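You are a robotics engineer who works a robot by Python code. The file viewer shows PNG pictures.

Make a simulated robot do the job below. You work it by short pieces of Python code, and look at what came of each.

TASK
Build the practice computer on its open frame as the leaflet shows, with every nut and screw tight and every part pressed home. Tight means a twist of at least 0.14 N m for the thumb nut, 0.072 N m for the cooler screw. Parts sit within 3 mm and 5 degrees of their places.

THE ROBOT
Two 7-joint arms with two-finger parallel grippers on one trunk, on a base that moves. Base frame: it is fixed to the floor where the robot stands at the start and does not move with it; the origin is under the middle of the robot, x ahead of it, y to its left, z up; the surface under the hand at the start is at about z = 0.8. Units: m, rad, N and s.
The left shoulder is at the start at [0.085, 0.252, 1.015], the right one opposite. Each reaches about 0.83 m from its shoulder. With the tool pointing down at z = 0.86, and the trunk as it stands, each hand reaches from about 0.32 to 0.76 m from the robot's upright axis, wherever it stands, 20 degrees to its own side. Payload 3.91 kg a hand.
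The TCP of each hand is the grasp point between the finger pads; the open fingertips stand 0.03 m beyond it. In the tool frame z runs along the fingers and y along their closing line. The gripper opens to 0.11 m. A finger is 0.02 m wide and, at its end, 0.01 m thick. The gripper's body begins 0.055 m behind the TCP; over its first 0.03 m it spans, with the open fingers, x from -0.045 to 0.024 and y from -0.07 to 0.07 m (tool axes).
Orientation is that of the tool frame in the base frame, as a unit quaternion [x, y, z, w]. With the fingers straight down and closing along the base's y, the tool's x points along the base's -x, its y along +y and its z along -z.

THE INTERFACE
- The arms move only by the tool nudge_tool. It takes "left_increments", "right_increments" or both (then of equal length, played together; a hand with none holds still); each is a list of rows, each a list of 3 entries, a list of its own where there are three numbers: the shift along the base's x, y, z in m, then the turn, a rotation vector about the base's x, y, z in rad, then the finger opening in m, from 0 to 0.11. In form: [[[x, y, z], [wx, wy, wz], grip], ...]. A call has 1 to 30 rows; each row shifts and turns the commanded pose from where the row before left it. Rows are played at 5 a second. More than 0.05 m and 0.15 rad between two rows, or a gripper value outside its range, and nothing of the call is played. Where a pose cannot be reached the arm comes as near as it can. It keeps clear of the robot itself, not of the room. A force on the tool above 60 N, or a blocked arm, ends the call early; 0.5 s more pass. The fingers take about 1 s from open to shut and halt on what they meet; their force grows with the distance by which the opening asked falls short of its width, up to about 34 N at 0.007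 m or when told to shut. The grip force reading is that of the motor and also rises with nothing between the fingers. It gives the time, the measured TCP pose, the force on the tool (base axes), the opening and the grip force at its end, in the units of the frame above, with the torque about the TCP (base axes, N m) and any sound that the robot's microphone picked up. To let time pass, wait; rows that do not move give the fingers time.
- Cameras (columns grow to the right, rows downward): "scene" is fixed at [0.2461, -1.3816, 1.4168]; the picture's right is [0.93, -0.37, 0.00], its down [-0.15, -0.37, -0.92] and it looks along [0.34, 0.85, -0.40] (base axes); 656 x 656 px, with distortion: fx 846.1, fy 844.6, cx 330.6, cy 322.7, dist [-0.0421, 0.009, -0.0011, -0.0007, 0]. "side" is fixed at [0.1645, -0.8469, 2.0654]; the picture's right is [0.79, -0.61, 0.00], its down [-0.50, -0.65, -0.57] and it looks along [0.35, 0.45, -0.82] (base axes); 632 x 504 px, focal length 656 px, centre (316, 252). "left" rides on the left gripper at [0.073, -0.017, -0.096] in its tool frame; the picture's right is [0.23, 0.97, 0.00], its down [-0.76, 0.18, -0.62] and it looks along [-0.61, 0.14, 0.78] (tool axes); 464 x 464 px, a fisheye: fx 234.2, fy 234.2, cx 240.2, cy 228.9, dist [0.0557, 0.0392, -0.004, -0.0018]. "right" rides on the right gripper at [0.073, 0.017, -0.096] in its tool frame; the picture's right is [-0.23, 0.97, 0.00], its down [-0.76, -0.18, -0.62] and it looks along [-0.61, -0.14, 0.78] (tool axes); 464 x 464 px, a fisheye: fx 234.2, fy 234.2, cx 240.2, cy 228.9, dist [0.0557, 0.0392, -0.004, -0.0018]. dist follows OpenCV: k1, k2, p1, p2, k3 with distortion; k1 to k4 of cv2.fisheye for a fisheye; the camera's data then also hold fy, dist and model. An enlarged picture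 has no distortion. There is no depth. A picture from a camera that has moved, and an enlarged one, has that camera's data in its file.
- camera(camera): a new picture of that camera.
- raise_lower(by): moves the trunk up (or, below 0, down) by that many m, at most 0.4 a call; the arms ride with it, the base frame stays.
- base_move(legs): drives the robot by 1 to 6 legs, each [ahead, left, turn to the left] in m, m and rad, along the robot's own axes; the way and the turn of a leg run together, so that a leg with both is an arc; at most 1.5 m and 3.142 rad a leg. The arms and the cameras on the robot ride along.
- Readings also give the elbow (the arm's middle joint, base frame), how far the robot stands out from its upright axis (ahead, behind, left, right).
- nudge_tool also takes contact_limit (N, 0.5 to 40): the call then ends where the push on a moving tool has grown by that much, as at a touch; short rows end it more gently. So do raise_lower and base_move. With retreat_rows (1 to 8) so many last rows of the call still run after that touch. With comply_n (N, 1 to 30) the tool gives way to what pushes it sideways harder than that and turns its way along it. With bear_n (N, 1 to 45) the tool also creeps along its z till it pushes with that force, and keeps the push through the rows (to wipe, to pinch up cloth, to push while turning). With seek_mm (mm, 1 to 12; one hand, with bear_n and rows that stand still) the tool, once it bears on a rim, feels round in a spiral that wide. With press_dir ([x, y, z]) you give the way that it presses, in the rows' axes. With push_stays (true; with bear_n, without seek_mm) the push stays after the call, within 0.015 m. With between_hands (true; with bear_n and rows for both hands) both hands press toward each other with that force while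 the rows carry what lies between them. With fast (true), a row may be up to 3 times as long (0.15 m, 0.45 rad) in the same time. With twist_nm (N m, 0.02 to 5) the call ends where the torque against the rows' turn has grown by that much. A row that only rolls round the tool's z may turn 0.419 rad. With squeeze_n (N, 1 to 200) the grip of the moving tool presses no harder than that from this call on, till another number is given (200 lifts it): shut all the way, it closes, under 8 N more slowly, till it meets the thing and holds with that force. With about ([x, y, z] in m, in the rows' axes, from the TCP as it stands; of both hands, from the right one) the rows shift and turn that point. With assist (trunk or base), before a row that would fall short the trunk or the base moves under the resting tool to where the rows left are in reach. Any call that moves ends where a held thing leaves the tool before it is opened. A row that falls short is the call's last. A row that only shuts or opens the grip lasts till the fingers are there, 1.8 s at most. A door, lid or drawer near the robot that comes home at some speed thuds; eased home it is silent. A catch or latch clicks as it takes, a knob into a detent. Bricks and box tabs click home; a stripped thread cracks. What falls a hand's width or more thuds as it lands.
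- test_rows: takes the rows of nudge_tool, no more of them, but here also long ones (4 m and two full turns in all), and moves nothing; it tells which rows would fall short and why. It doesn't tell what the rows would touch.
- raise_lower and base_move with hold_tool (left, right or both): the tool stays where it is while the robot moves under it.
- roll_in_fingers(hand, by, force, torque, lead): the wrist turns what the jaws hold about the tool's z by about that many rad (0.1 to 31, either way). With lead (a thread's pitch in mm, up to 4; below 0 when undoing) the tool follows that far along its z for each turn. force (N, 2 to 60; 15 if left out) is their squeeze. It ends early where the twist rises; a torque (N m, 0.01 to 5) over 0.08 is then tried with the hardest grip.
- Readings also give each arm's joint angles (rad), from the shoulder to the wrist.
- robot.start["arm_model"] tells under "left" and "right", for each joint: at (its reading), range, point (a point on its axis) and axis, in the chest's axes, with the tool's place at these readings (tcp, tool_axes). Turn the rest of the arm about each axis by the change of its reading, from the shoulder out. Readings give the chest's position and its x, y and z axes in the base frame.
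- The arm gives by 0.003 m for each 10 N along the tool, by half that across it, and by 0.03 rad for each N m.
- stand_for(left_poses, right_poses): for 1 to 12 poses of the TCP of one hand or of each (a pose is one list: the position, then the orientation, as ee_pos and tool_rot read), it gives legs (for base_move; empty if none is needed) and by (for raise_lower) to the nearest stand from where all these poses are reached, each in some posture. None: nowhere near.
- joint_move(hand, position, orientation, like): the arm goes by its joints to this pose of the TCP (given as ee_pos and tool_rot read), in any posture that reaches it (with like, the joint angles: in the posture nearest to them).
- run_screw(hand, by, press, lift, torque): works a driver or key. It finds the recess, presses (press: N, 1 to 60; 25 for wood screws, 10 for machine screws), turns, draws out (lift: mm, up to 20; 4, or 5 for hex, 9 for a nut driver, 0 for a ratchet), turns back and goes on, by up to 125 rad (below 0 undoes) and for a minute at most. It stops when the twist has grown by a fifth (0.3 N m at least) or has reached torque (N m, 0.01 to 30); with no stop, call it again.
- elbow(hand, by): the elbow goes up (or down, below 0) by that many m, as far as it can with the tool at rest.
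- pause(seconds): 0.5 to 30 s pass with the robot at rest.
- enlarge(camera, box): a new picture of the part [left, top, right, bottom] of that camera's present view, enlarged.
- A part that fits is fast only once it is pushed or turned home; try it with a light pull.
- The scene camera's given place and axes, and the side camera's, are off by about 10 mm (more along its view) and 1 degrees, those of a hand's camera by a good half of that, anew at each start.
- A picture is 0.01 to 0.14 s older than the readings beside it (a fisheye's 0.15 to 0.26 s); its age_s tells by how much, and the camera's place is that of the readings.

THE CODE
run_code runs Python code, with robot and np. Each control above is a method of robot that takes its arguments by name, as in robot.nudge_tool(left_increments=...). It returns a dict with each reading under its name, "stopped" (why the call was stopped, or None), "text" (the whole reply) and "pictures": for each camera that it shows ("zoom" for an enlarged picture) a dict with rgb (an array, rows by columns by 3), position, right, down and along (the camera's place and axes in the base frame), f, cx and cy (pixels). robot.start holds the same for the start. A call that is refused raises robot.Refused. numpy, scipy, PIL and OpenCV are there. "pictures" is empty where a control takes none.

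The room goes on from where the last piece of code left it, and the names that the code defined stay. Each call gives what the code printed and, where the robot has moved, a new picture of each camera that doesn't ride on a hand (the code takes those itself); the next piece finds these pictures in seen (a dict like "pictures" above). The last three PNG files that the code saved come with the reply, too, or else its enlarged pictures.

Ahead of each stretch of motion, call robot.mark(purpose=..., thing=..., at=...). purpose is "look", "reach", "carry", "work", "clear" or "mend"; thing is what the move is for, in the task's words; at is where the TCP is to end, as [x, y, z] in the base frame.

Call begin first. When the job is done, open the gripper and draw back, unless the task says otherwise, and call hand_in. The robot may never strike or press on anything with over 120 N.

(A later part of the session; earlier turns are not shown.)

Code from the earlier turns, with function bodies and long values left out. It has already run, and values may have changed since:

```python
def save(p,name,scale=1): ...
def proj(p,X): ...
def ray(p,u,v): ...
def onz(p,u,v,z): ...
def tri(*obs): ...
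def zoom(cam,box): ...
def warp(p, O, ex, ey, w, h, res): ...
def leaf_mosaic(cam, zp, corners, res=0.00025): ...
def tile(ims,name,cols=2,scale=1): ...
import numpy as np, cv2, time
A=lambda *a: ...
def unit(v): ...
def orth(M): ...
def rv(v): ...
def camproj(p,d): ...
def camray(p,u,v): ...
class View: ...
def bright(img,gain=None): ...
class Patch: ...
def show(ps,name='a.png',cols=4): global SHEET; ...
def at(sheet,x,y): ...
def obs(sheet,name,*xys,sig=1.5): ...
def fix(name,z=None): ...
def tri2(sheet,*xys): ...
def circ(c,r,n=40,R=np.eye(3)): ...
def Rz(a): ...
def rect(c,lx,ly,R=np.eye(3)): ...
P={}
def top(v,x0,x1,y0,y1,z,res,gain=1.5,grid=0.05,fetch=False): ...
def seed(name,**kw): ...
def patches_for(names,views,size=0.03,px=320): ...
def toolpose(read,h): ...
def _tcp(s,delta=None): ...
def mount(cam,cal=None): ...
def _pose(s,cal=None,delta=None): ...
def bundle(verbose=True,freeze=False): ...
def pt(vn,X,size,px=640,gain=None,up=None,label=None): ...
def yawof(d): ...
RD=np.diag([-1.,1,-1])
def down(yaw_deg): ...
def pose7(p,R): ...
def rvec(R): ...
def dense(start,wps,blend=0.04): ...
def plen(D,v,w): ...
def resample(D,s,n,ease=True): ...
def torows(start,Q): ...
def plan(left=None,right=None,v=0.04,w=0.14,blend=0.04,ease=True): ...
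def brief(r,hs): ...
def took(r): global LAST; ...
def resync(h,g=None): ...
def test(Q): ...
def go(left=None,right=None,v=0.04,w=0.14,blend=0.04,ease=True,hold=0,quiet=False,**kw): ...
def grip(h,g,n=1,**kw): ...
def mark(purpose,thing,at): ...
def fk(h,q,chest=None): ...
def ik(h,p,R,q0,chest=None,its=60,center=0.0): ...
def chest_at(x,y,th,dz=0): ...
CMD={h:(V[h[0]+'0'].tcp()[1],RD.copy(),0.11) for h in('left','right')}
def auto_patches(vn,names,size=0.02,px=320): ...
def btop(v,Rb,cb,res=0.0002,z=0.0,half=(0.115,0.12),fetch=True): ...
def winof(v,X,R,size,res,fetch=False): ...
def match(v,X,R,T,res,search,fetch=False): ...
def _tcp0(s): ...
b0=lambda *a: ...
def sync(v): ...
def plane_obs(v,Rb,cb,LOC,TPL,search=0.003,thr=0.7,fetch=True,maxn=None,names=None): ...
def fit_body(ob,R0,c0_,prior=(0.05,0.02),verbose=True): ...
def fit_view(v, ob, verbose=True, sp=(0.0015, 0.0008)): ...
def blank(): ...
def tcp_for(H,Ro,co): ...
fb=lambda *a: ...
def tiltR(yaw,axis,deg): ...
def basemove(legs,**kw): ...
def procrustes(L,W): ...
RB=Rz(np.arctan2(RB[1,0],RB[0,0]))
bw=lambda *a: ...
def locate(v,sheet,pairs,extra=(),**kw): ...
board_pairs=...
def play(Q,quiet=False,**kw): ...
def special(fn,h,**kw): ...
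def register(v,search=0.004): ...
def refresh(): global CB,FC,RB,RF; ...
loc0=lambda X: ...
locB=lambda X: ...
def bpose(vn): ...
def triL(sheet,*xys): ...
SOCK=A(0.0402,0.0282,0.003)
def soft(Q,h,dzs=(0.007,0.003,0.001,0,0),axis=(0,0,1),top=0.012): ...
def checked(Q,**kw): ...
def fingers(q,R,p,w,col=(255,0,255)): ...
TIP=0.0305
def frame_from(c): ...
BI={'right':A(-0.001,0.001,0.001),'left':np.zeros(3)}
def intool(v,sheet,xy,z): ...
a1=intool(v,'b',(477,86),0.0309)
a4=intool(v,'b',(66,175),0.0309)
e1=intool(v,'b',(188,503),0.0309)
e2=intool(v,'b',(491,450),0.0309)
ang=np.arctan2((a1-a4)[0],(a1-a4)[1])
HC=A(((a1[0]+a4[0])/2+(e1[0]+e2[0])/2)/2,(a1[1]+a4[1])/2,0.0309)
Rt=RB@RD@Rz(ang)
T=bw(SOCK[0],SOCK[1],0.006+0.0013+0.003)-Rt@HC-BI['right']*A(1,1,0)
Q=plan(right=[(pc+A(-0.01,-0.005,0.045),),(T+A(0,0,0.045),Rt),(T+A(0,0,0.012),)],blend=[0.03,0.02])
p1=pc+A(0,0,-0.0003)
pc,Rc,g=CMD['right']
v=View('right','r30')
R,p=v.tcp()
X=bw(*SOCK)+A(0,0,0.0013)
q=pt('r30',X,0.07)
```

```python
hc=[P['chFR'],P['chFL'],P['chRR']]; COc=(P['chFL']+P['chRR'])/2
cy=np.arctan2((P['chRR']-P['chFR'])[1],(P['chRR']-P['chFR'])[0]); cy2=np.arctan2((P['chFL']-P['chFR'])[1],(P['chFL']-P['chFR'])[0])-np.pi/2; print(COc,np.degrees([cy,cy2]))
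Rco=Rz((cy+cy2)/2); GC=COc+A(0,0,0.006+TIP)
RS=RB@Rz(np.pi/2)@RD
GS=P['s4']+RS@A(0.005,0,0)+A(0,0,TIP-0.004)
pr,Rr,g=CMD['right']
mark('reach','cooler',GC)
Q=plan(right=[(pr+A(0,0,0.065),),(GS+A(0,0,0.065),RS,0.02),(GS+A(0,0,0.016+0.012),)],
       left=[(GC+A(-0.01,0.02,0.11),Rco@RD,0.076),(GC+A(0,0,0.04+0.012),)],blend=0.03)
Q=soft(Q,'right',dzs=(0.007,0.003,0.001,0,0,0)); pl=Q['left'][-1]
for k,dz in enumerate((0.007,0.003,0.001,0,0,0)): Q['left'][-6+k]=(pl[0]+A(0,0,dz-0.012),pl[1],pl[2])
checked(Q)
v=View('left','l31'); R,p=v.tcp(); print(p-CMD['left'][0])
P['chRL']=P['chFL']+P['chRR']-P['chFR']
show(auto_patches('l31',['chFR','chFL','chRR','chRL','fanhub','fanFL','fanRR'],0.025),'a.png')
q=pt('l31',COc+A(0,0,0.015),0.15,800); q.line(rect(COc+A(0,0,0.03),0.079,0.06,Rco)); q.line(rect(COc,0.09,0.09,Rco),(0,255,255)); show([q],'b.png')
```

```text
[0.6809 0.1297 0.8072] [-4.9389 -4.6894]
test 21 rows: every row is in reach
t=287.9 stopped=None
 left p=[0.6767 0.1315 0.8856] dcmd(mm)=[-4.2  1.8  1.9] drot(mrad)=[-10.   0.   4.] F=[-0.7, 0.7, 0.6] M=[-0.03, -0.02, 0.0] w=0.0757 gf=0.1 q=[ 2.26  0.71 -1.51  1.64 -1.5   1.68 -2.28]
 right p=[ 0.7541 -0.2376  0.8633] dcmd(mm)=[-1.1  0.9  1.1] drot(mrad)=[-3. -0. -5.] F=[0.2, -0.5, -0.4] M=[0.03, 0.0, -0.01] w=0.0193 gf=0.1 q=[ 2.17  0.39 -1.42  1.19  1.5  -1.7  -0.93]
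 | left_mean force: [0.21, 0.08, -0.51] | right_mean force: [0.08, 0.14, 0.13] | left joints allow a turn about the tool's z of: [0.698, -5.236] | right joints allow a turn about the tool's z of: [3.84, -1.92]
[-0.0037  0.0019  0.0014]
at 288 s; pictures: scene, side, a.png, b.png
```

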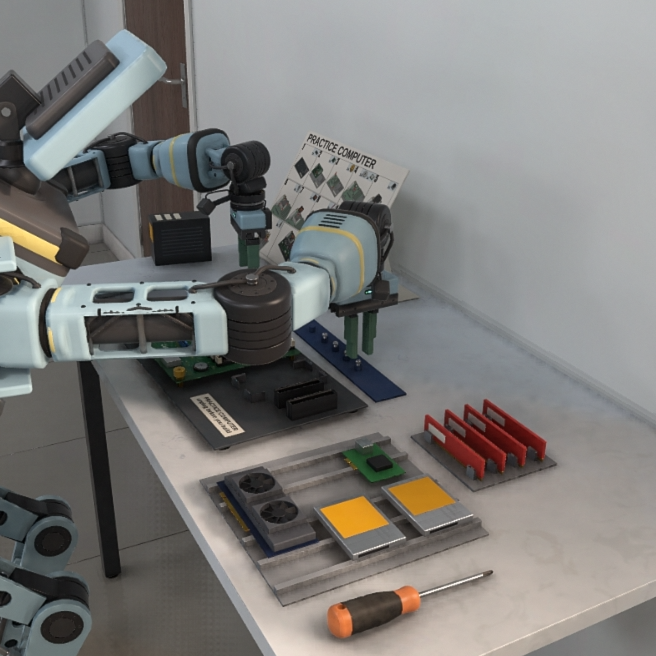

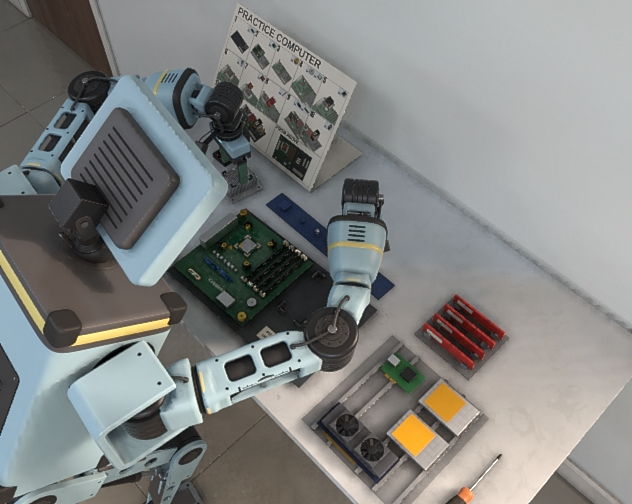

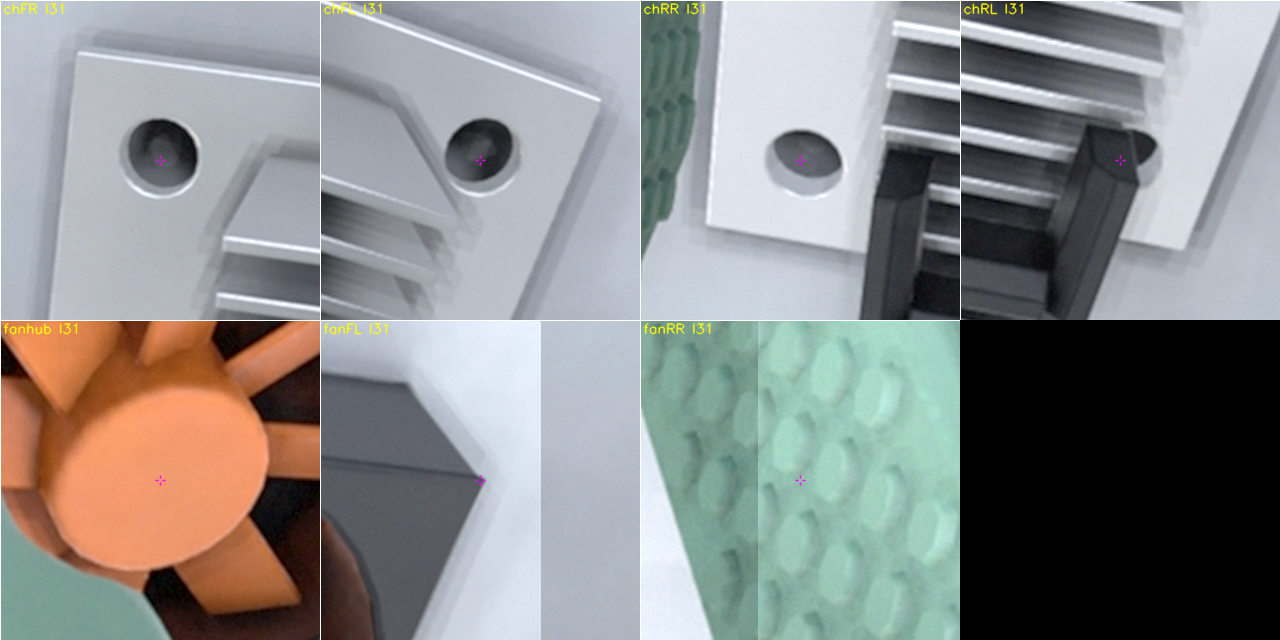

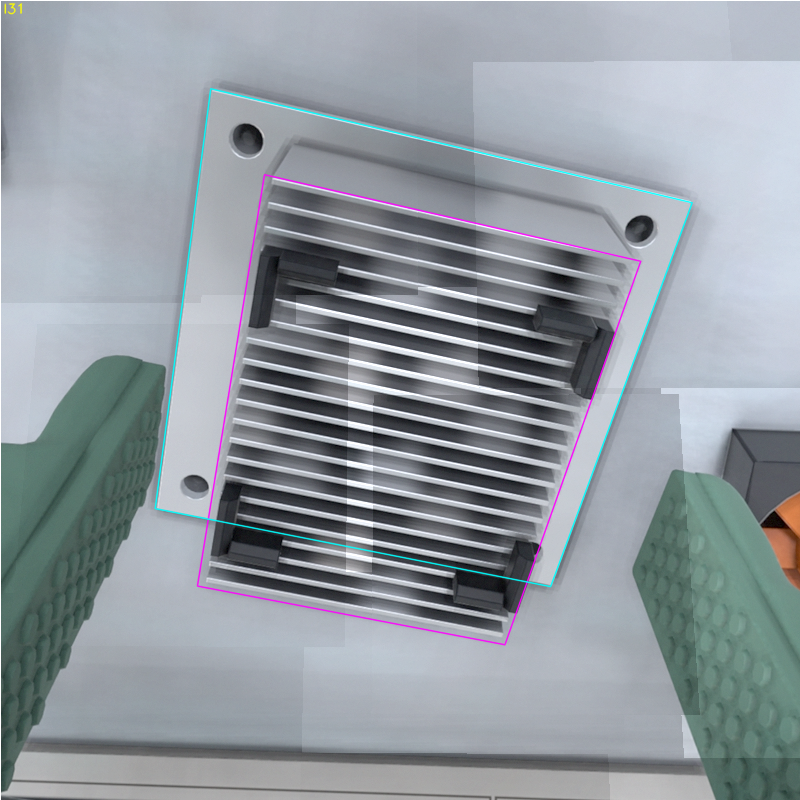

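```python
obs('a','chFR',(160,158));obs('a','chFL',(483,157));obs('a','chRR',(805,163));obs('a','fanhub',(159,479),sig=3);obs('a','fanFL',(485,479))
P.pop('chRL')
R,p=locate(v,'a',[('chFR',(160,158)),('chFL',(483,157)),('chRR',(805,163)),('fanhub',(159,479)),('fanFL',(485,479))])
sync(v)
mark('reach','cooler',GC)
go(left=[(GC,Rco@RD,0.07)],v=0.012,hold=1)
r=grip('left',0.0); assert 0.054<r['left_width']<0.062
pc,Rc,g=CMD['left']
T=bw(SOCK[0],SOCK[1],0.0142+0.006+TIP+0.0105)
mark('carry','cooler',T-A(0,0,0.0105))
Q=plan(left=[(pc+A(0,0,0.085),),(A(T[0],T[1],pc[2]+0.085),RB@RD),(T+A(0,0,0.012),)],blend=[0.03,0.02],v=0.035)
checked(soft(Q,'left',dzs=(0.007,0.003,0.001,0,0,0)))
v=View('left','l32'); fit_view(v,board_pairs(v)); R,p=v.tcp()
ps=[]
for sx,sy in((1,-1),(1,1),(-1,-1),(-1,1)):
    X=p+R@A(sx*0.0375,sy*0.0375,0.0365); ps.append(pt('l32',X,0.03,320).dots([X]))
show(ps,'a.png'); show([pt('l32',p+R@A(0.01,0,0.03),0.15,800)],'b.png')
```

```text
l31 n 5 median mm 0.08 out 0 delta [ 0.5 -0.1 -0.3  0.1 -0.1 -0.2] tcp [0.6773 0.1315 0.885 ] err vs cmd [-3.58  1.87  1.29] [-8.3 -1.1  4. ]
t=289.3 stopped=None
 left p=[0.6795 0.1297 0.8423] dcmd(mm)=[-1.4  0.  -1.4] drot(mrad)=[ 0.  0. -4.] F=[0.1, -0.6, 0.0] M=[0.02, 0.02, -0.01] w=0.0708 gf=0.0 q=[ 2.22  0.7  -1.57  1.64 -1.54  1.59 -2.29]
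 | left joints allow a turn about the tool's z of: [0.698, -5.236]
t=290.3 stopped=None
 left p=[0.6796 0.1298 0.8422] dcmd(mm)=[-1.3  0.1 -1.5] drot(mrad)=[ 0.  0. -2.] F=[0.4, 0.2, -0.1] M=[-0.04, -0.01, 0.01] w=0.0577 gf=34.1 q=[ 2.22  0.7  -1.57  1.64 -1.54  1.59 -2.29]
 | left_mean force: [0.11, 0.03, 0.36] | right_mean force: [0.1, 0.09, -0.09] | left joints allow a turn about the tool's z of: [0.698, -5.236]
test 17 rows: every row is in reach
t=293.8 stopped=None
 left p=[ 0.5836 -0.0569  0.8864] dcmd(mm)=[ 1.5  0.1 -0.6] drot(mrad)=[ 2. -2.  3.] F=[0.3, 0.1, -1.7] M=[0.01, 0.02, 0.01] w=0.0577 gf=33.7 q=[ 2.31  0.33 -1.54  1.79 -1.44  1.62 -1.51]
 | left_mean force: [-0.67, -0.18, -2.15] | right_mean force: [-0.06, 0.0, 0.04] | left joints allow a turn about the tool's z of: [1.396, -4.712]
l32 n 24 median mm 0.03 out 0 delta [ 0.2  0.6 -0.3  0.1  0.3 -0.3] tcp [ 0.5831 -0.0563  0.8857] err vs cmd [ 0.95  0.69 -1.34] [ 2.7 -1.5  2.5]
at 294 s; pictures: scene, side, a.png, b.png
```

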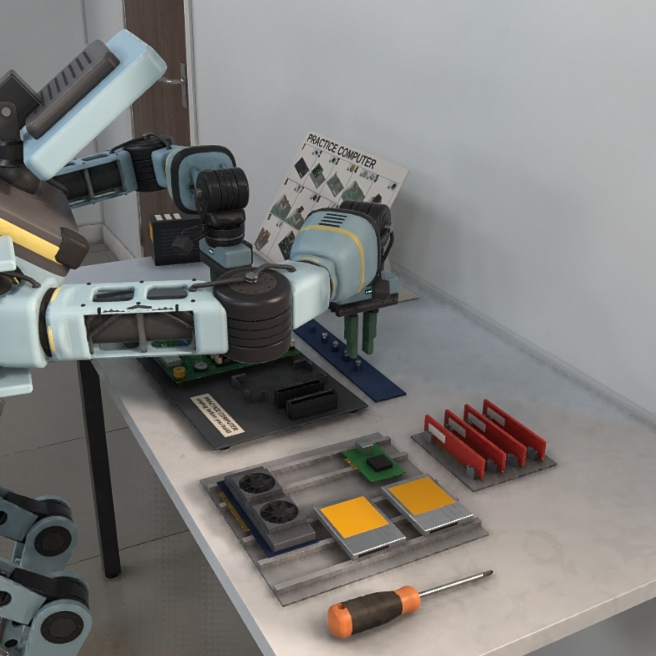

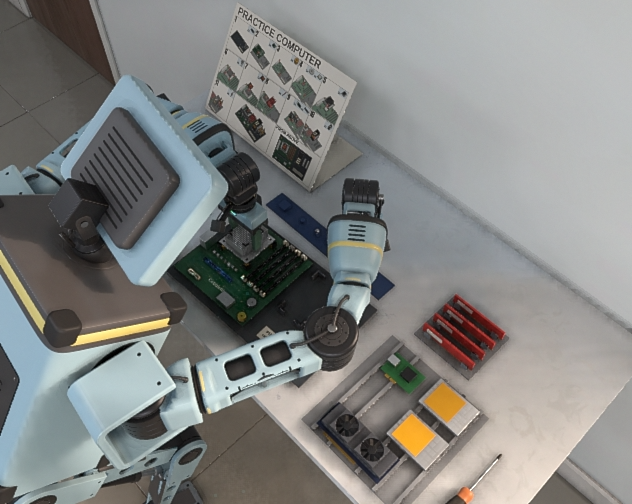

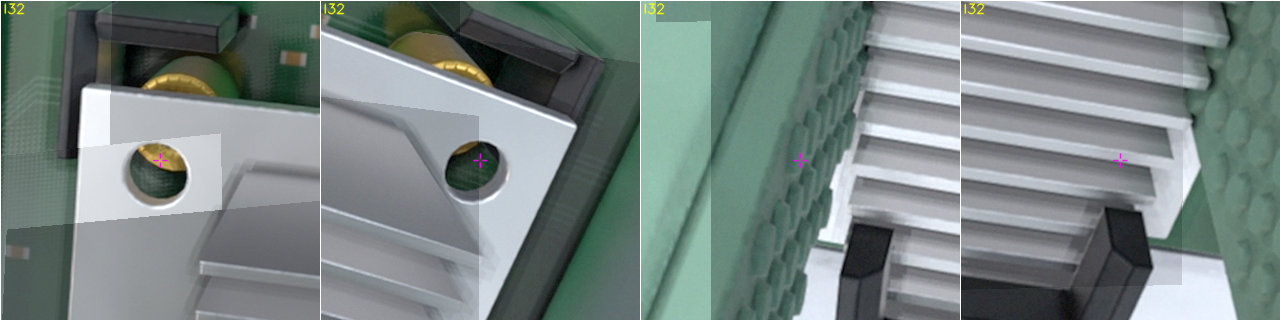

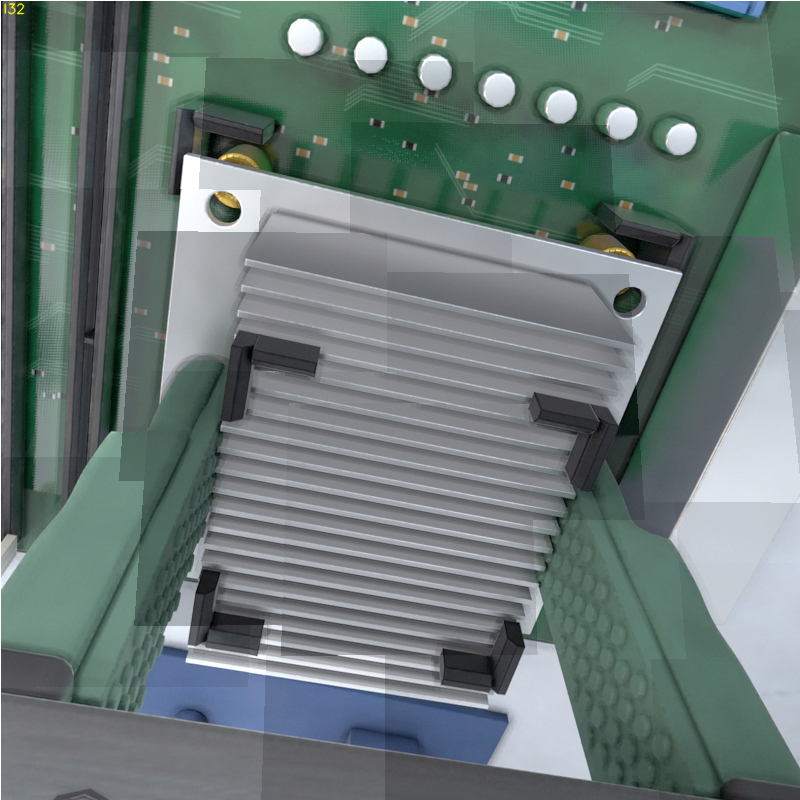

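```python
def pair_z(v,sheet,xy1,xy2,dist,z0):
    from scipy.optimize import brentq
    z=brentq(lambda z: np.linalg.norm(intool(v,sheet,xy1,z)-intool(v,sheet,xy2,z))-dist,z0-0.01,z0+0.01); return intool(v,sheet,xy1,z),intool(v,sheet,xy2,z)
h1,h2=pair_z(v,'a',(156,173),(476,172),0.075,0.036); print(h1*1000,h2*1000)
w1,w2=locB(p+R@h1),locB(p+R@h2); print(w1*1000,w2*1000)
yaw=-np.arctan2((w2-w1)[0],(w2-w1)[1]); cen=(w1+w2)/2+Rz(yaw)@A(0.0375,0,0); print(yaw,(cen-SOCK)*1000)
cor=RB@((SOCK-cen)*A(1,1,0)); pc,Rc,g=CMD['left']
Rn=rv(-rvec(R@(RB@RD).T)*A(1,1,0))@Rz(-yaw)@Rc
r=go(left=[(pc+cor+A(0,0,-0.003),Rn),(pc+cor+A(0,0,-0.015),)],v=0.003,blend=0.0005,contact_limit=7)
v=View('left','l33'); fit_view(v,board_pairs(v)); R,p=v.tcp(); print(locB(p+R@h1)*1000,locB(p+R@h2)*1000)
show([pt('l33',p+R@h,0.03,400).dots([p+R@h]) for h in(h1,h2)],'a.png')
```

```text
[ 36.3925 -37.6587  35.7714] [36.4644 37.3413 35.7714]
[ 5.0176 -8.9321 23.9329] [ 4.7594 66.0673 24.1131]
0.003442657549521056 [ 2.1883  0.4967 21.023 ]
t=295.6 stopped=stopped in row 6 (left hand): the force on the tool changed by as much as was asked; the commanded pose now lies on the row's line, as far along as the tool got
 left p=[ 0.5804 -0.0578  0.8787] dcmd(mm)=[ 0.4  0.  -0.9] drot(mrad)=[-1.  0. -1.] F=[0.3, 1.4, -0.6] M=[0.0, 0.06, -0.04] w=0.0577 gf=34.2 q=[ 2.3   0.32 -1.54  1.8  -1.44  1.61 -1.5 ]
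 | left joints allow a turn about the tool's z of: [1.396, -4.538] | stopped in row 6 (left hand): the force on the tool changed by as much as was asked; the commanded pose now lies on the row's line, as far along as the tool got
l33 n 25 median mm 0.03 out 0 delta [0.2 0.3 0.1 1.  0.4 0.2] tcp [ 0.5813 -0.0579  0.8794] err vs cmd [ 1.25 -0.11 -0.19] [ 0.4 -0.1  0.2]
[  2.6477 -10.2173  17.9249] [ 2.8223 64.7823 17.7721]
at 296 s; pictures: scene, side, a.png
```

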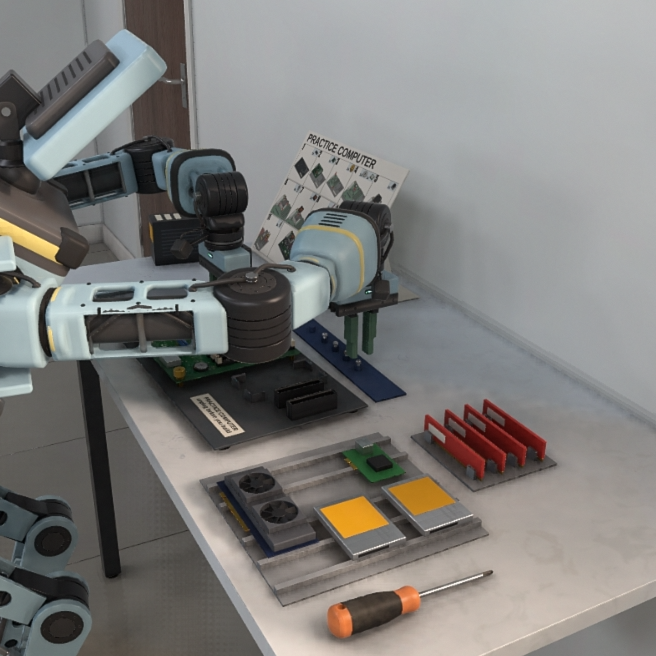

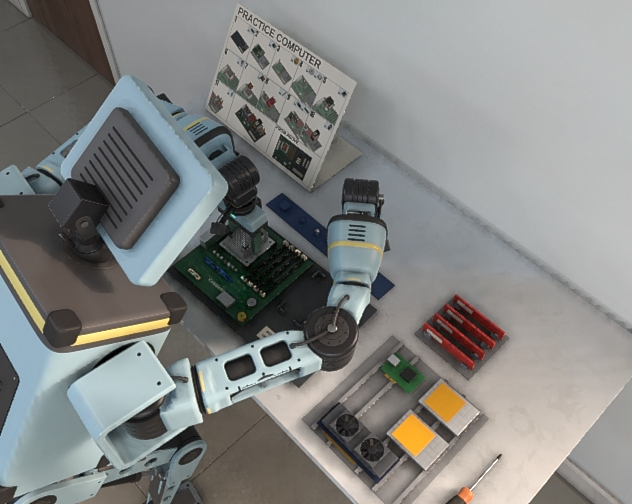

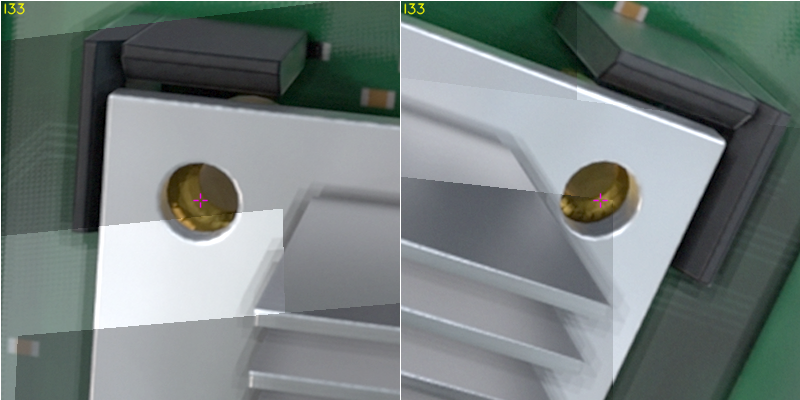

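```python
pc,Rc,g=CMD['left']; cor=RB@A(0,0.0008,0)
r=go(left=[(pc+cor,),(pc+cor+A(0,0,-0.009),)],v=0.002,blend=0.0005,contact_limit=8)
v=View('left','l34'); fit_view(v,board_pairs(v)); R,p=v.tcp(); print(locB(p+R@h1)*1000,locB(p+R@h2)*1000)
show([pt('l34',p+R@h,0.03,400).dots([p+R@h]) for h in(h1,h2)],'a.png')
```

```text
t=297.3 stopped=stopped in row 6 (left hand): the force on the tool changed by as much as was asked; the commanded pose now lies on the row's line, as far along as the tool got
 left p=[ 0.5807 -0.0574  0.876 ] dcmd(mm)=[ 0.8 -0.4 -0.5] drot(mrad)=[ 3. -4. -1.] F=[3.9, -0.2, 0.4] M=[0.07, 0.0, -0.08] w=0.0577 gf=34.2 q=[ 2.29  0.33 -1.54  1.81 -1.45  1.6  -1.5 ]
 | left joints allow a turn about the tool's z of: [1.396, -4.538] | stopped in row 6 (left hand): the force on the tool changed by as much as was asked; the commanded pose now lies on the row's line, as far along as the tool got
l34 n 23 median mm 0.03 out 0 delta [ 0.5  0.6 -0.   0.4  0.   0.5] tcp [ 0.5806 -0.0576  0.8764] err vs cmd [ 0.73 -0.54 -0.1 ] [ 1.9 -2.9 -1.1]
[ 2.1216 -9.6753 14.768 ] [ 2.3919 65.3242 14.6941]
at 297 s; pictures: scene, side, a.png
```

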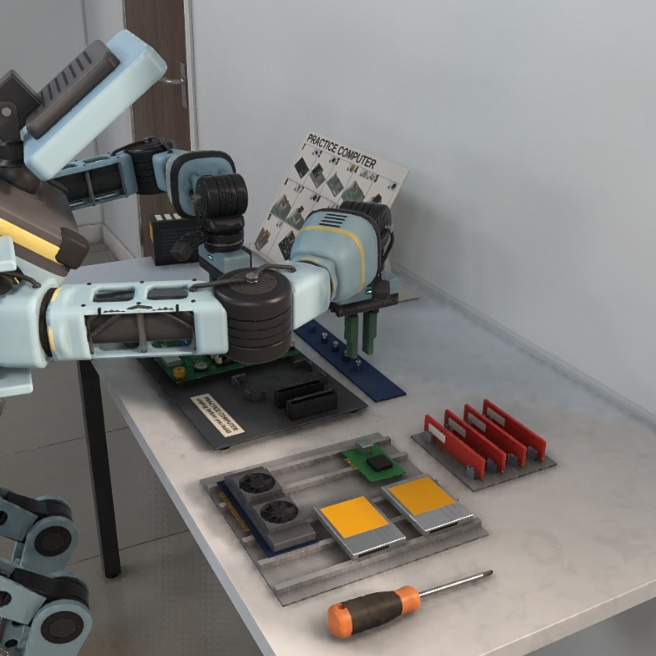

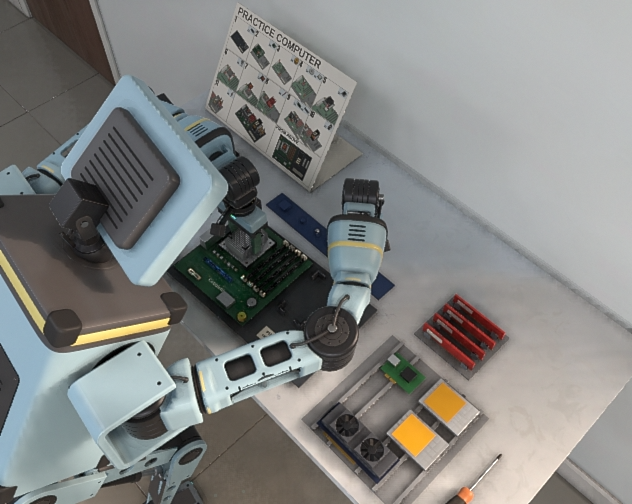

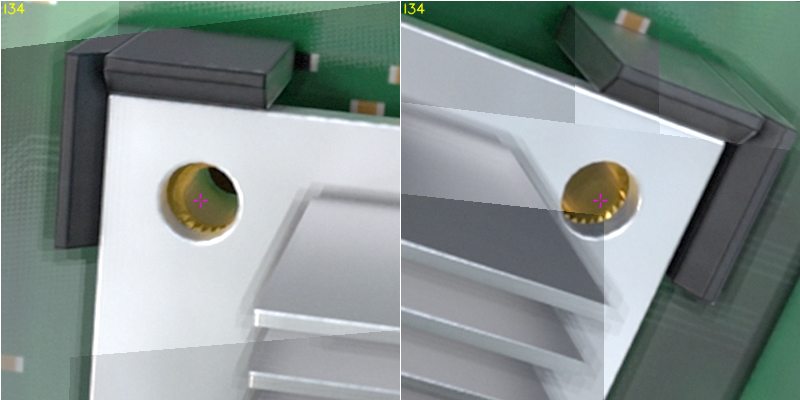

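```python
pc,Rc,g=CMD['left']; cor=RB@A(0.0009,0.0003,0)
mark('work','cooler',pc+cor)
r=go(left=[(pc+cor,),(pc+cor+A(0,0,-0.007),)],v=0.0015,blend=0.0005,contact_limit=10)
v=View('left','l35'); fit_view(v,board_pairs(v)); R,p=v.tcp(); print(locB(p+R@h1)*1000,locB(p+R@h2)*1000)
show([pt('l35',p+R@h,0.03,400).dots([p+R@h]) for h in(h1,h2)],'a.png')
```

```text
t=298.9 stopped=stopped in row 5 (left hand): the force on the tool changed by as much as was asked; the commanded pose now lies on the row's line, as far along as the tool got
 left p=[ 0.5808 -0.0573  0.8761] dcmd(mm)=[ 0.6 -0.4 -0.4] drot(mrad)=[ 3. -2.  1.] F=[0.2, 0.2, -2.1] M=[0.0, 0.01, 0.01] w=0.0577 gf=33.9 q=[ 2.29  0.33 -1.54  1.8  -1.45  1.61 -1.5 ]
 | left joints allow a turn about the tool's z of: [1.396, -4.538] | stopped in row 5 (left hand): the force on the tool changed by as much as was asked; the commanded pose now lies on the row's line, as far along as the tool got
l35 n 23 median mm 0.03 out 0 delta [-0.1  0.3 -0.3  0.6 -0.3  0.1] tcp [ 0.5809 -0.0574  0.8762] err vs cmd [ 0.78 -0.55 -0.29] [ 1.7 -0.7  0.4]
[ 2.4138 -9.6601 14.6462] [ 2.5685 65.3397 14.583 ]
at 299 s; pictures: scene, side, a.png
```

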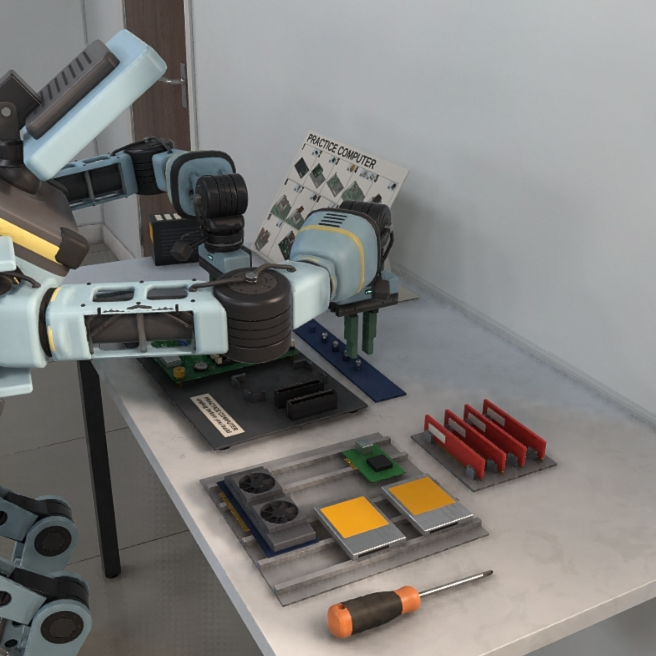

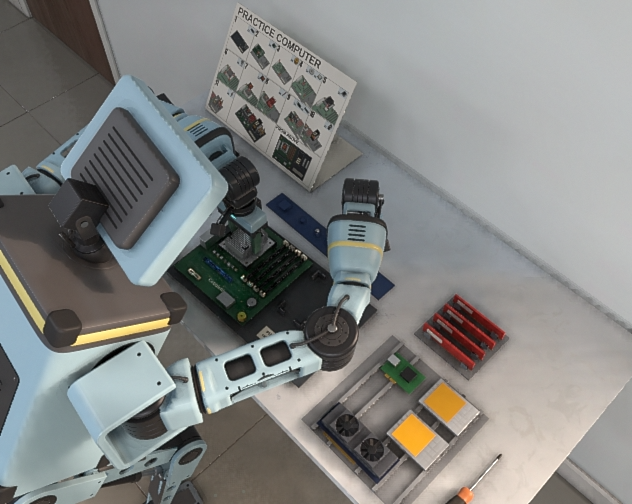

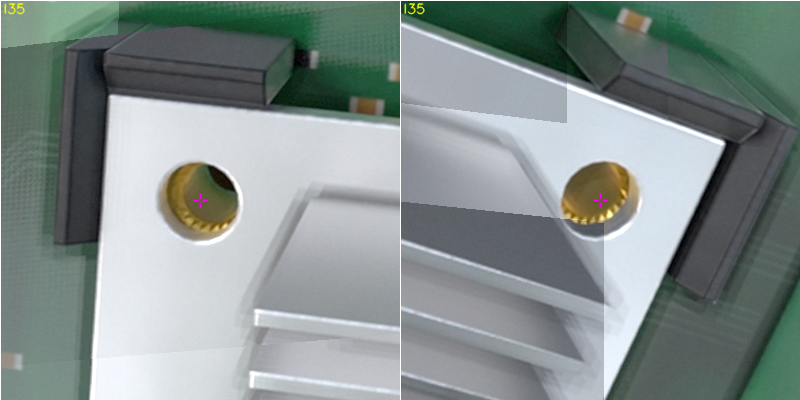

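```python
pc,Rc,g=CMD['left']; W=A(0.59,0.20,0.985)
mark('clear','cooler',W)
play({'left':[(pc+A(0,0,-0.0003),Rc,0.069)]*2},quiet=True)
go(left=[(pc+A(0,0,0.085),),(W,down(9),0.07)],blend=0.035,hold=1)
vl=View('left','l36'); fit_view(vl,board_pairs(vl))
v=View('right','r36'); c=View('scene','c36'); d=View('side','d36')
ps=[]
for n in('s4','s3','s2','s1'):
    for vn in('r36','c36','d36','l36'): q=pt(vn,P[n]-A(0,0,0.004),0.024,320,label=n+vn); q.dots([P[n],P[n]-A(0,0,0.008)],r=2); ps.append(q)
show(ps,'a.png')
POST={'FR':A(0.0027,-0.0093,0.0112),'FL':A(0.0027,0.0657,0.0112),'RR':A(0.0777,-0.0093,0.0112),'RL':A(0.0777,0.0657,0.0112)}
ps=[]
for vn in('l36','d36'):
    for n in POST: X=bw(*POST[n])+A(0,0,0.003); q=pt(vn,X,0.024,320,label=n+vn); q.line(circ(X,0.003)); ps.append(q)
show(ps,'b.png')
```

```text
t=302.2 stopped=None
 left p=[0.5927 0.1991 0.9852] dcmd(mm)=[ 2.7 -0.9  0.2] drot(mrad)=[-4.  2. -1.] F=[0.0, 0.7, 0.0] M=[0.02, -0.01, 0.0] w=0.0698 gf=0.1 q=[ 2.46  0.96 -1.44  1.88 -1.29  1.86 -2.01]
 | left joints allow a turn about the tool's z of: [0.873, -5.061]
Traceback (most recent call last):
  File "code68", line 6, in <module>
    vl=View('left','l36'); fit_view(vl,board_pairs(vl))
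                           ~~~~~~~~^^^^^^^^^^^^^^^^^^^^
ValueError: operands could not be broadcast together with shapes (0,) (3,)
at 302 s; pictures: scene, side, 860_zoom.png, 861_zoom.png
```

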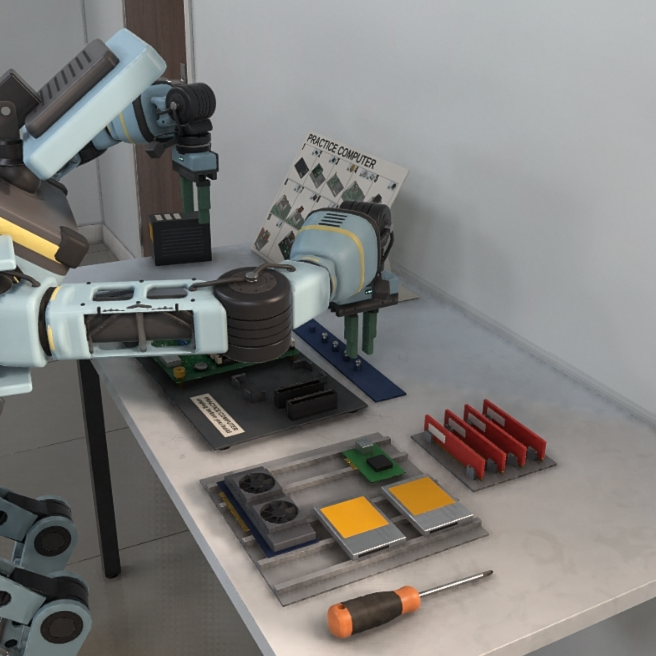

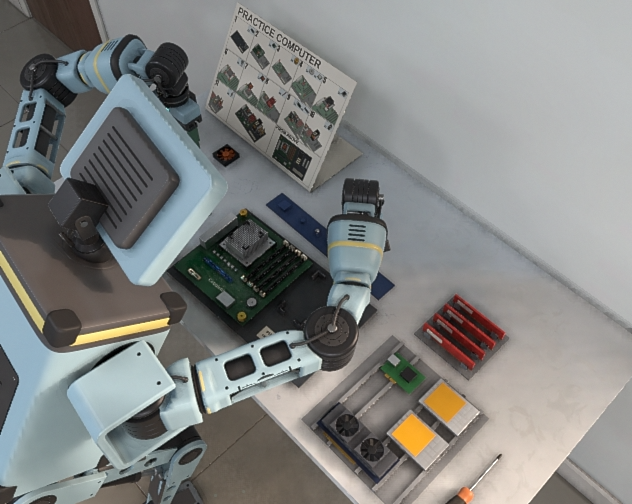

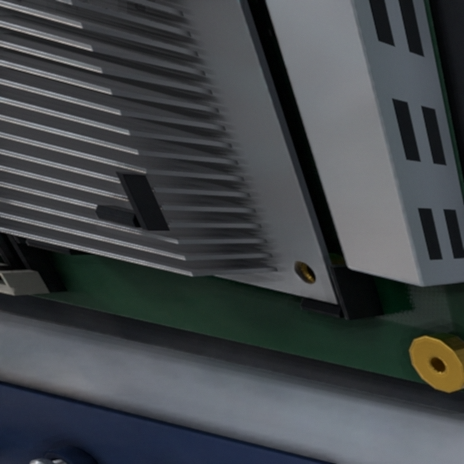

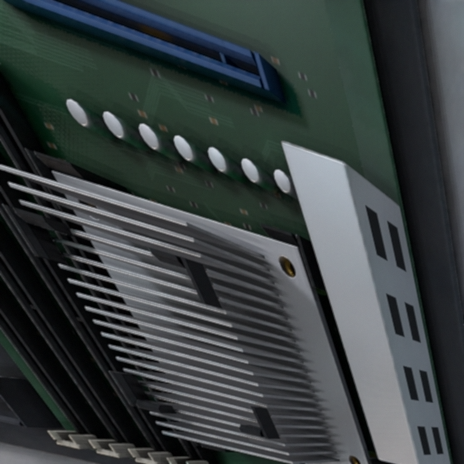

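```python
v=View('right','r36'); c=View('scene','c36'); d=View('side','d36')
ps=[]
for n in('s4','s3','s2','s1'):
    for vn in('r36','c36','d36','l36'): q=pt(vn,P[n]-A(0,0,0.004),0.024,320,label=n+vn); q.dots([P[n],P[n]-A(0,0,0.008)],r=2); ps.append(q)
show(ps,'a.png')
POST={'FR':A(0.0027,-0.0093,0.0112),'FL':A(0.0027,0.0657,0.0112),'RR':A(0.0777,-0.0093,0.0112),'RL':A(0.0777,0.0657,0.0112)}
ps=[]
for vn in('l36','d36'):
    for n in POST: X=bw(*POST[n])+A(0,0,0.003); q=pt(vn,X,0.024,320,label=n+vn); q.line(circ(X,0.003)); ps.append(q)
show(ps,'b.png')
```

```text
at 302 s; pictures: a.png, b.png
```

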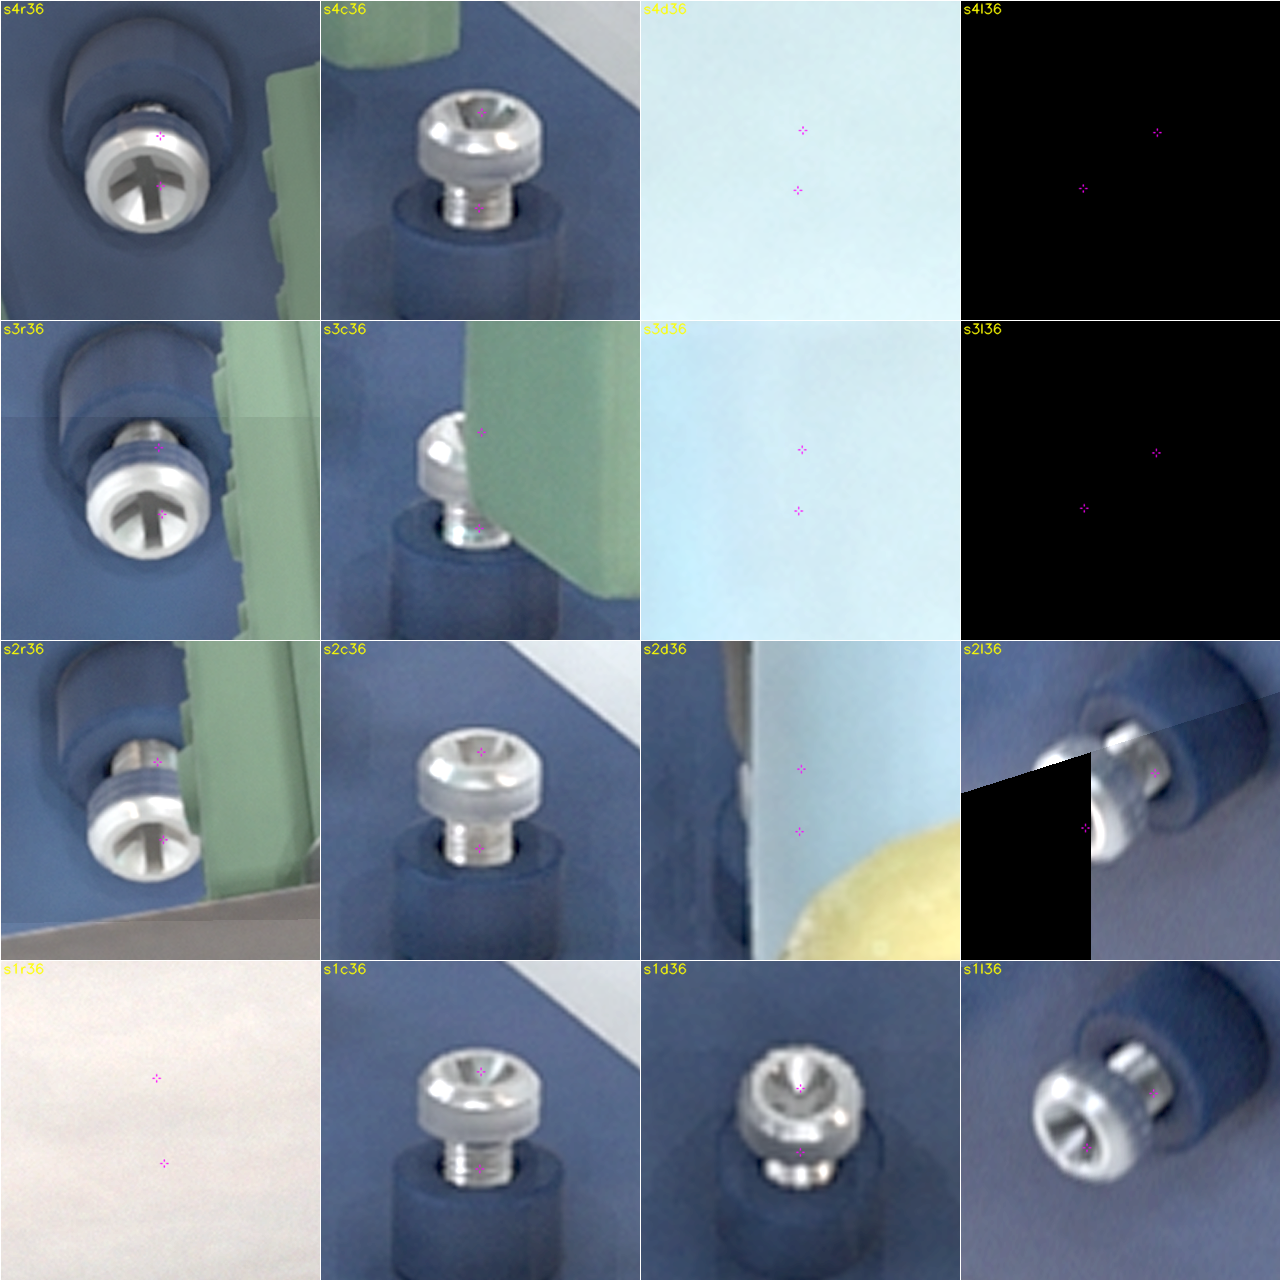

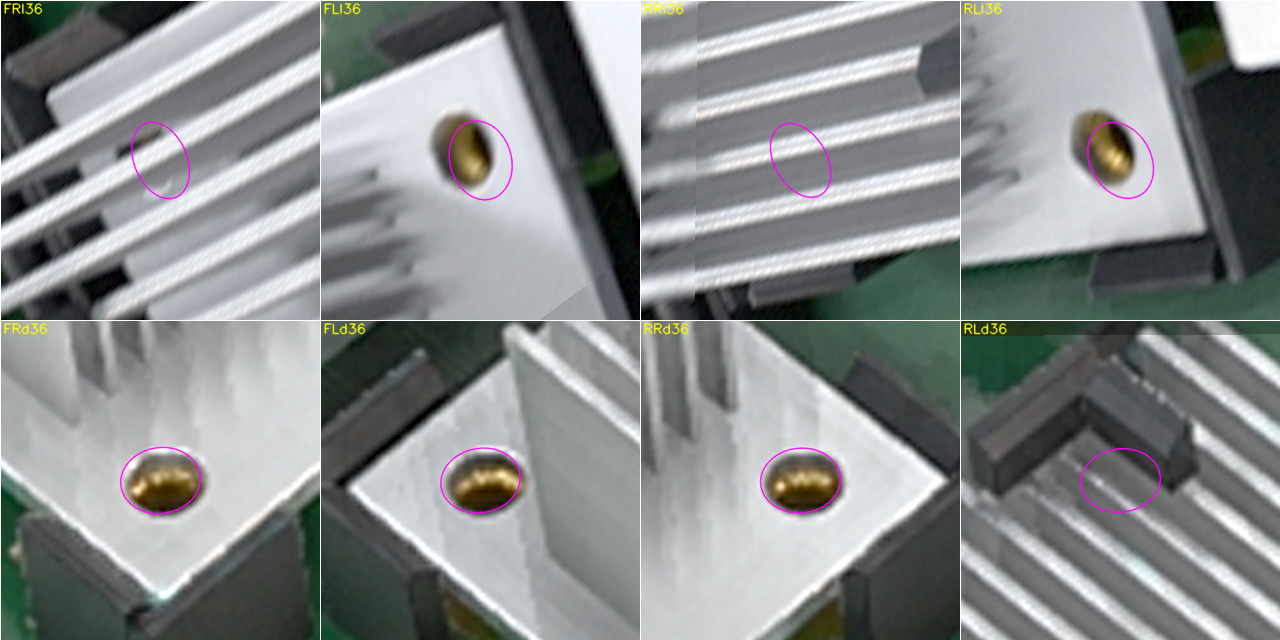

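```python
R,p=locate(v,'a',[('s4',(147,189)),('s3',(149,517))]); e=p-CMD['right'][0]
SX=-0.005
GS=P['s4']-RS@A(SX,0,0)+A(0,0,TIP-0.004)
mark('reach','cooler screw',GS)
r=go(right=[(GS-e,RS,0.018)],v=0.005,hold=2)
v=View('right','r37'); c=View('scene','c37'); R,p=v.tcp(); print(p-GS)
show([pt('r37',P['s4'],0.03,480).dots([P['s4']]),pt('c37',P['s4'],0.04,480).dots([P['s4']])],'a.png')
```

```text
r36 n 2 median mm 0.01 out 0 delta [-0.   0.1 -0.  -1.  -0.2 -0.1] tcp [ 0.7543 -0.2376  0.8642] err vs cmd [-0.94  0.86  1.94] [-1.9 -0.4 -4.5]
t=303.7 stopped=None
 right p=[ 0.7548 -0.2377  0.8456] dcmd(mm)=[-1.4  1.6  1.3] drot(mrad)=[-3. -0. -5.] F=[0.1, -0.3, 0.3] M=[0.02, -0.02, 0.03] w=0.0182 gf=0.1 q=[ 2.14  0.39 -1.44  1.19  1.49 -1.67 -0.93]
 | left_mean force: [0.09, -0.21, -0.02] | right_mean force: [0.19, 0.3, -0.14] | right joints allow a turn about the tool's z of: [3.84, -1.92]
[-0.0001  0.0014 -0.001 ]
at 304 s; pictures: scene, side, a.png
```

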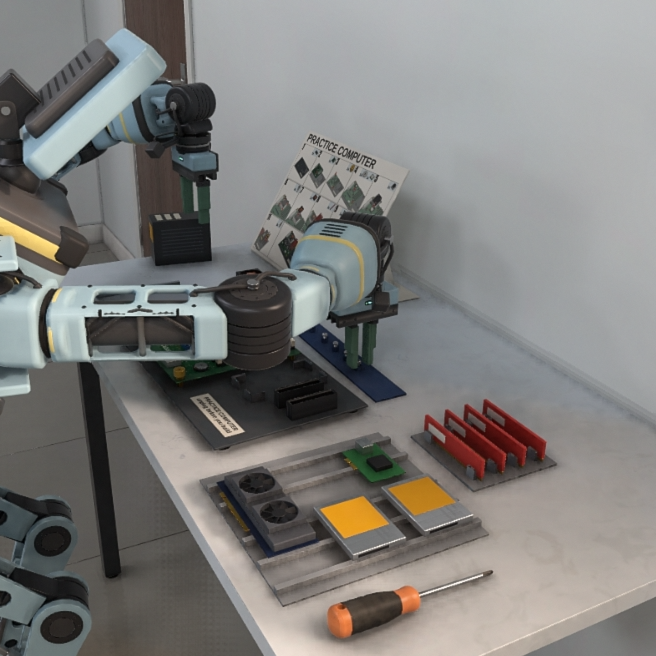

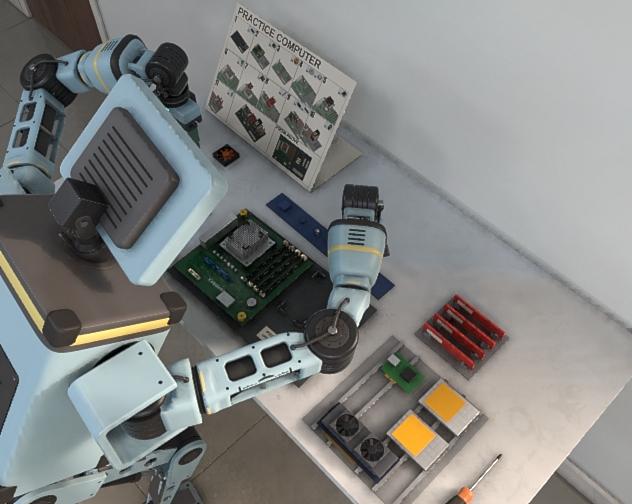

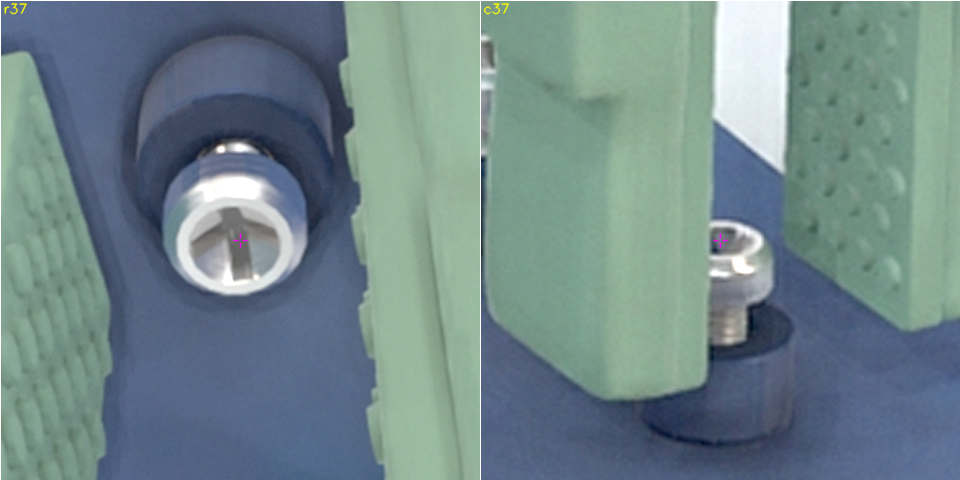

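```python
R,p=locate(v,'a',[('s4',(235,246))]); HS=(P['s4']-p)@R; print(HS*1000); e=p-CMD['right'][0]
r=grip('right',0.0); assert 0.006<r['right_width']<0.0105
SL=0.016
def screw_model(q,top,R,col=(255,0,255)):
    for z,rad in((0,0.0036),(0.004,0.0045),(SL,0.0025)): q.line(circ(top+R[:,2]*z,rad,R=R),col)
    return q
def carry_screw(hole,HS,e,name):
    pc,Rc,g=CMD['right']
    top=bw(*POST[hole])+A(0,0,0.003+0.004+SL); T=top-RS@A(HS[0],0,HS[2])-e
    mark('carry','cooler screw',T-A(0,0,0.012))
    side=RB@A(0,-0.004 if hole[1]=='R' else 0.004,0)
    Q=plan(right=[(pc+A(0,0,0.085),),(A(T[0],T[1],pc[2]+0.085)+side,RS),(T+A(0,0,0.022)+side,),(T+A(0,0,0.012),)],blend=[0.04,0.02,0.004])
    checked(soft(Q,'right',dzs=(0.007,0.003,0.001,0,0,0)))
    v=View('right',name); fit_view(v,board_pairs(v)); R,p=v.tcp(); X=p+R@A(HS[0],0,HS[2])
    print('head-post',(locB(X)-POST[hole])*1000,'tilt',rvec(R@RS.T)*1000)
    q=pt(name,X+R[:,2]*0.008,0.035); q0=pt(name,X+R[:,2]*0.008,0.035); screw_model(q,X,R); q.line(circ(bw(*POST[hole])+A(0,0,0.003),0.003),(0,255,255))
    show([q0,q],'a.png'); return v
v=carry_screw('RR',HS,e,'r38')
```

```text
r37 n 1 median mm 0.01 out 0 delta [-0.   0.   0.  -0.3 -0.3 -0.2] tcp [ 0.7548 -0.2374  0.8451] err vs cmd [-1.32  1.93  0.79] [-2.5  0.2 -4.2]
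[-3.9425 -0.2093 25.3366]
t=304.3 stopped=None
 right p=[ 0.7548 -0.2378  0.8456] dcmd(mm)=[-1.4  1.5  1.3] drot(mrad)=[-3. -0. -5.] F=[0.0, -0.7, -0.2] M=[0.01, -0.02, -0.02] w=0.0081 gf=33.9 q=[ 2.14  0.39 -1.44  1.19  1.49 -1.67 -0.93]
 | left_mean force: [0.14, 0.09, 0.28] | right_mean force: [-0.32, -0.31, -0.1] | right joints allow a turn about the tool's z of: [3.84, -1.92]
test 15 rows: every row is in reach
t=307.4 stopped=None
 right p=[ 0.6269 -0.0944  0.8862] dcmd(mm)=[-0.2 -0.6  1.6] drot(mrad)=[-3. -0. -5.] F=[0.9, -0.2, -0.3] M=[0.0, 0.0, 0.0] w=0.0081 gf=34.2 q=[ 2.25  0.23 -1.46  1.58  1.64 -1.7  -0.38]
 | left_mean force: [0.14, -0.16, 0.08] | right_mean force: [-0.05, -0.02, 0.17] | right joints allow a turn about the tool's z of: [3.316, -2.618]
r38 n 23 median mm 0.02 out 0 delta [ 0.8 -0.2  0.4 -0.6 -0.2  0.1] tcp [ 0.6259 -0.094   0.8867] err vs cmd [-1.18 -0.24  2.11] [-1.6 -0.7 -3.5]
head-post [-0.1808 -2.2143 24.3076] tilt [-1.6332 -0.6788 -3.4604]
at 307 s; pictures: scene, side, a.png
```

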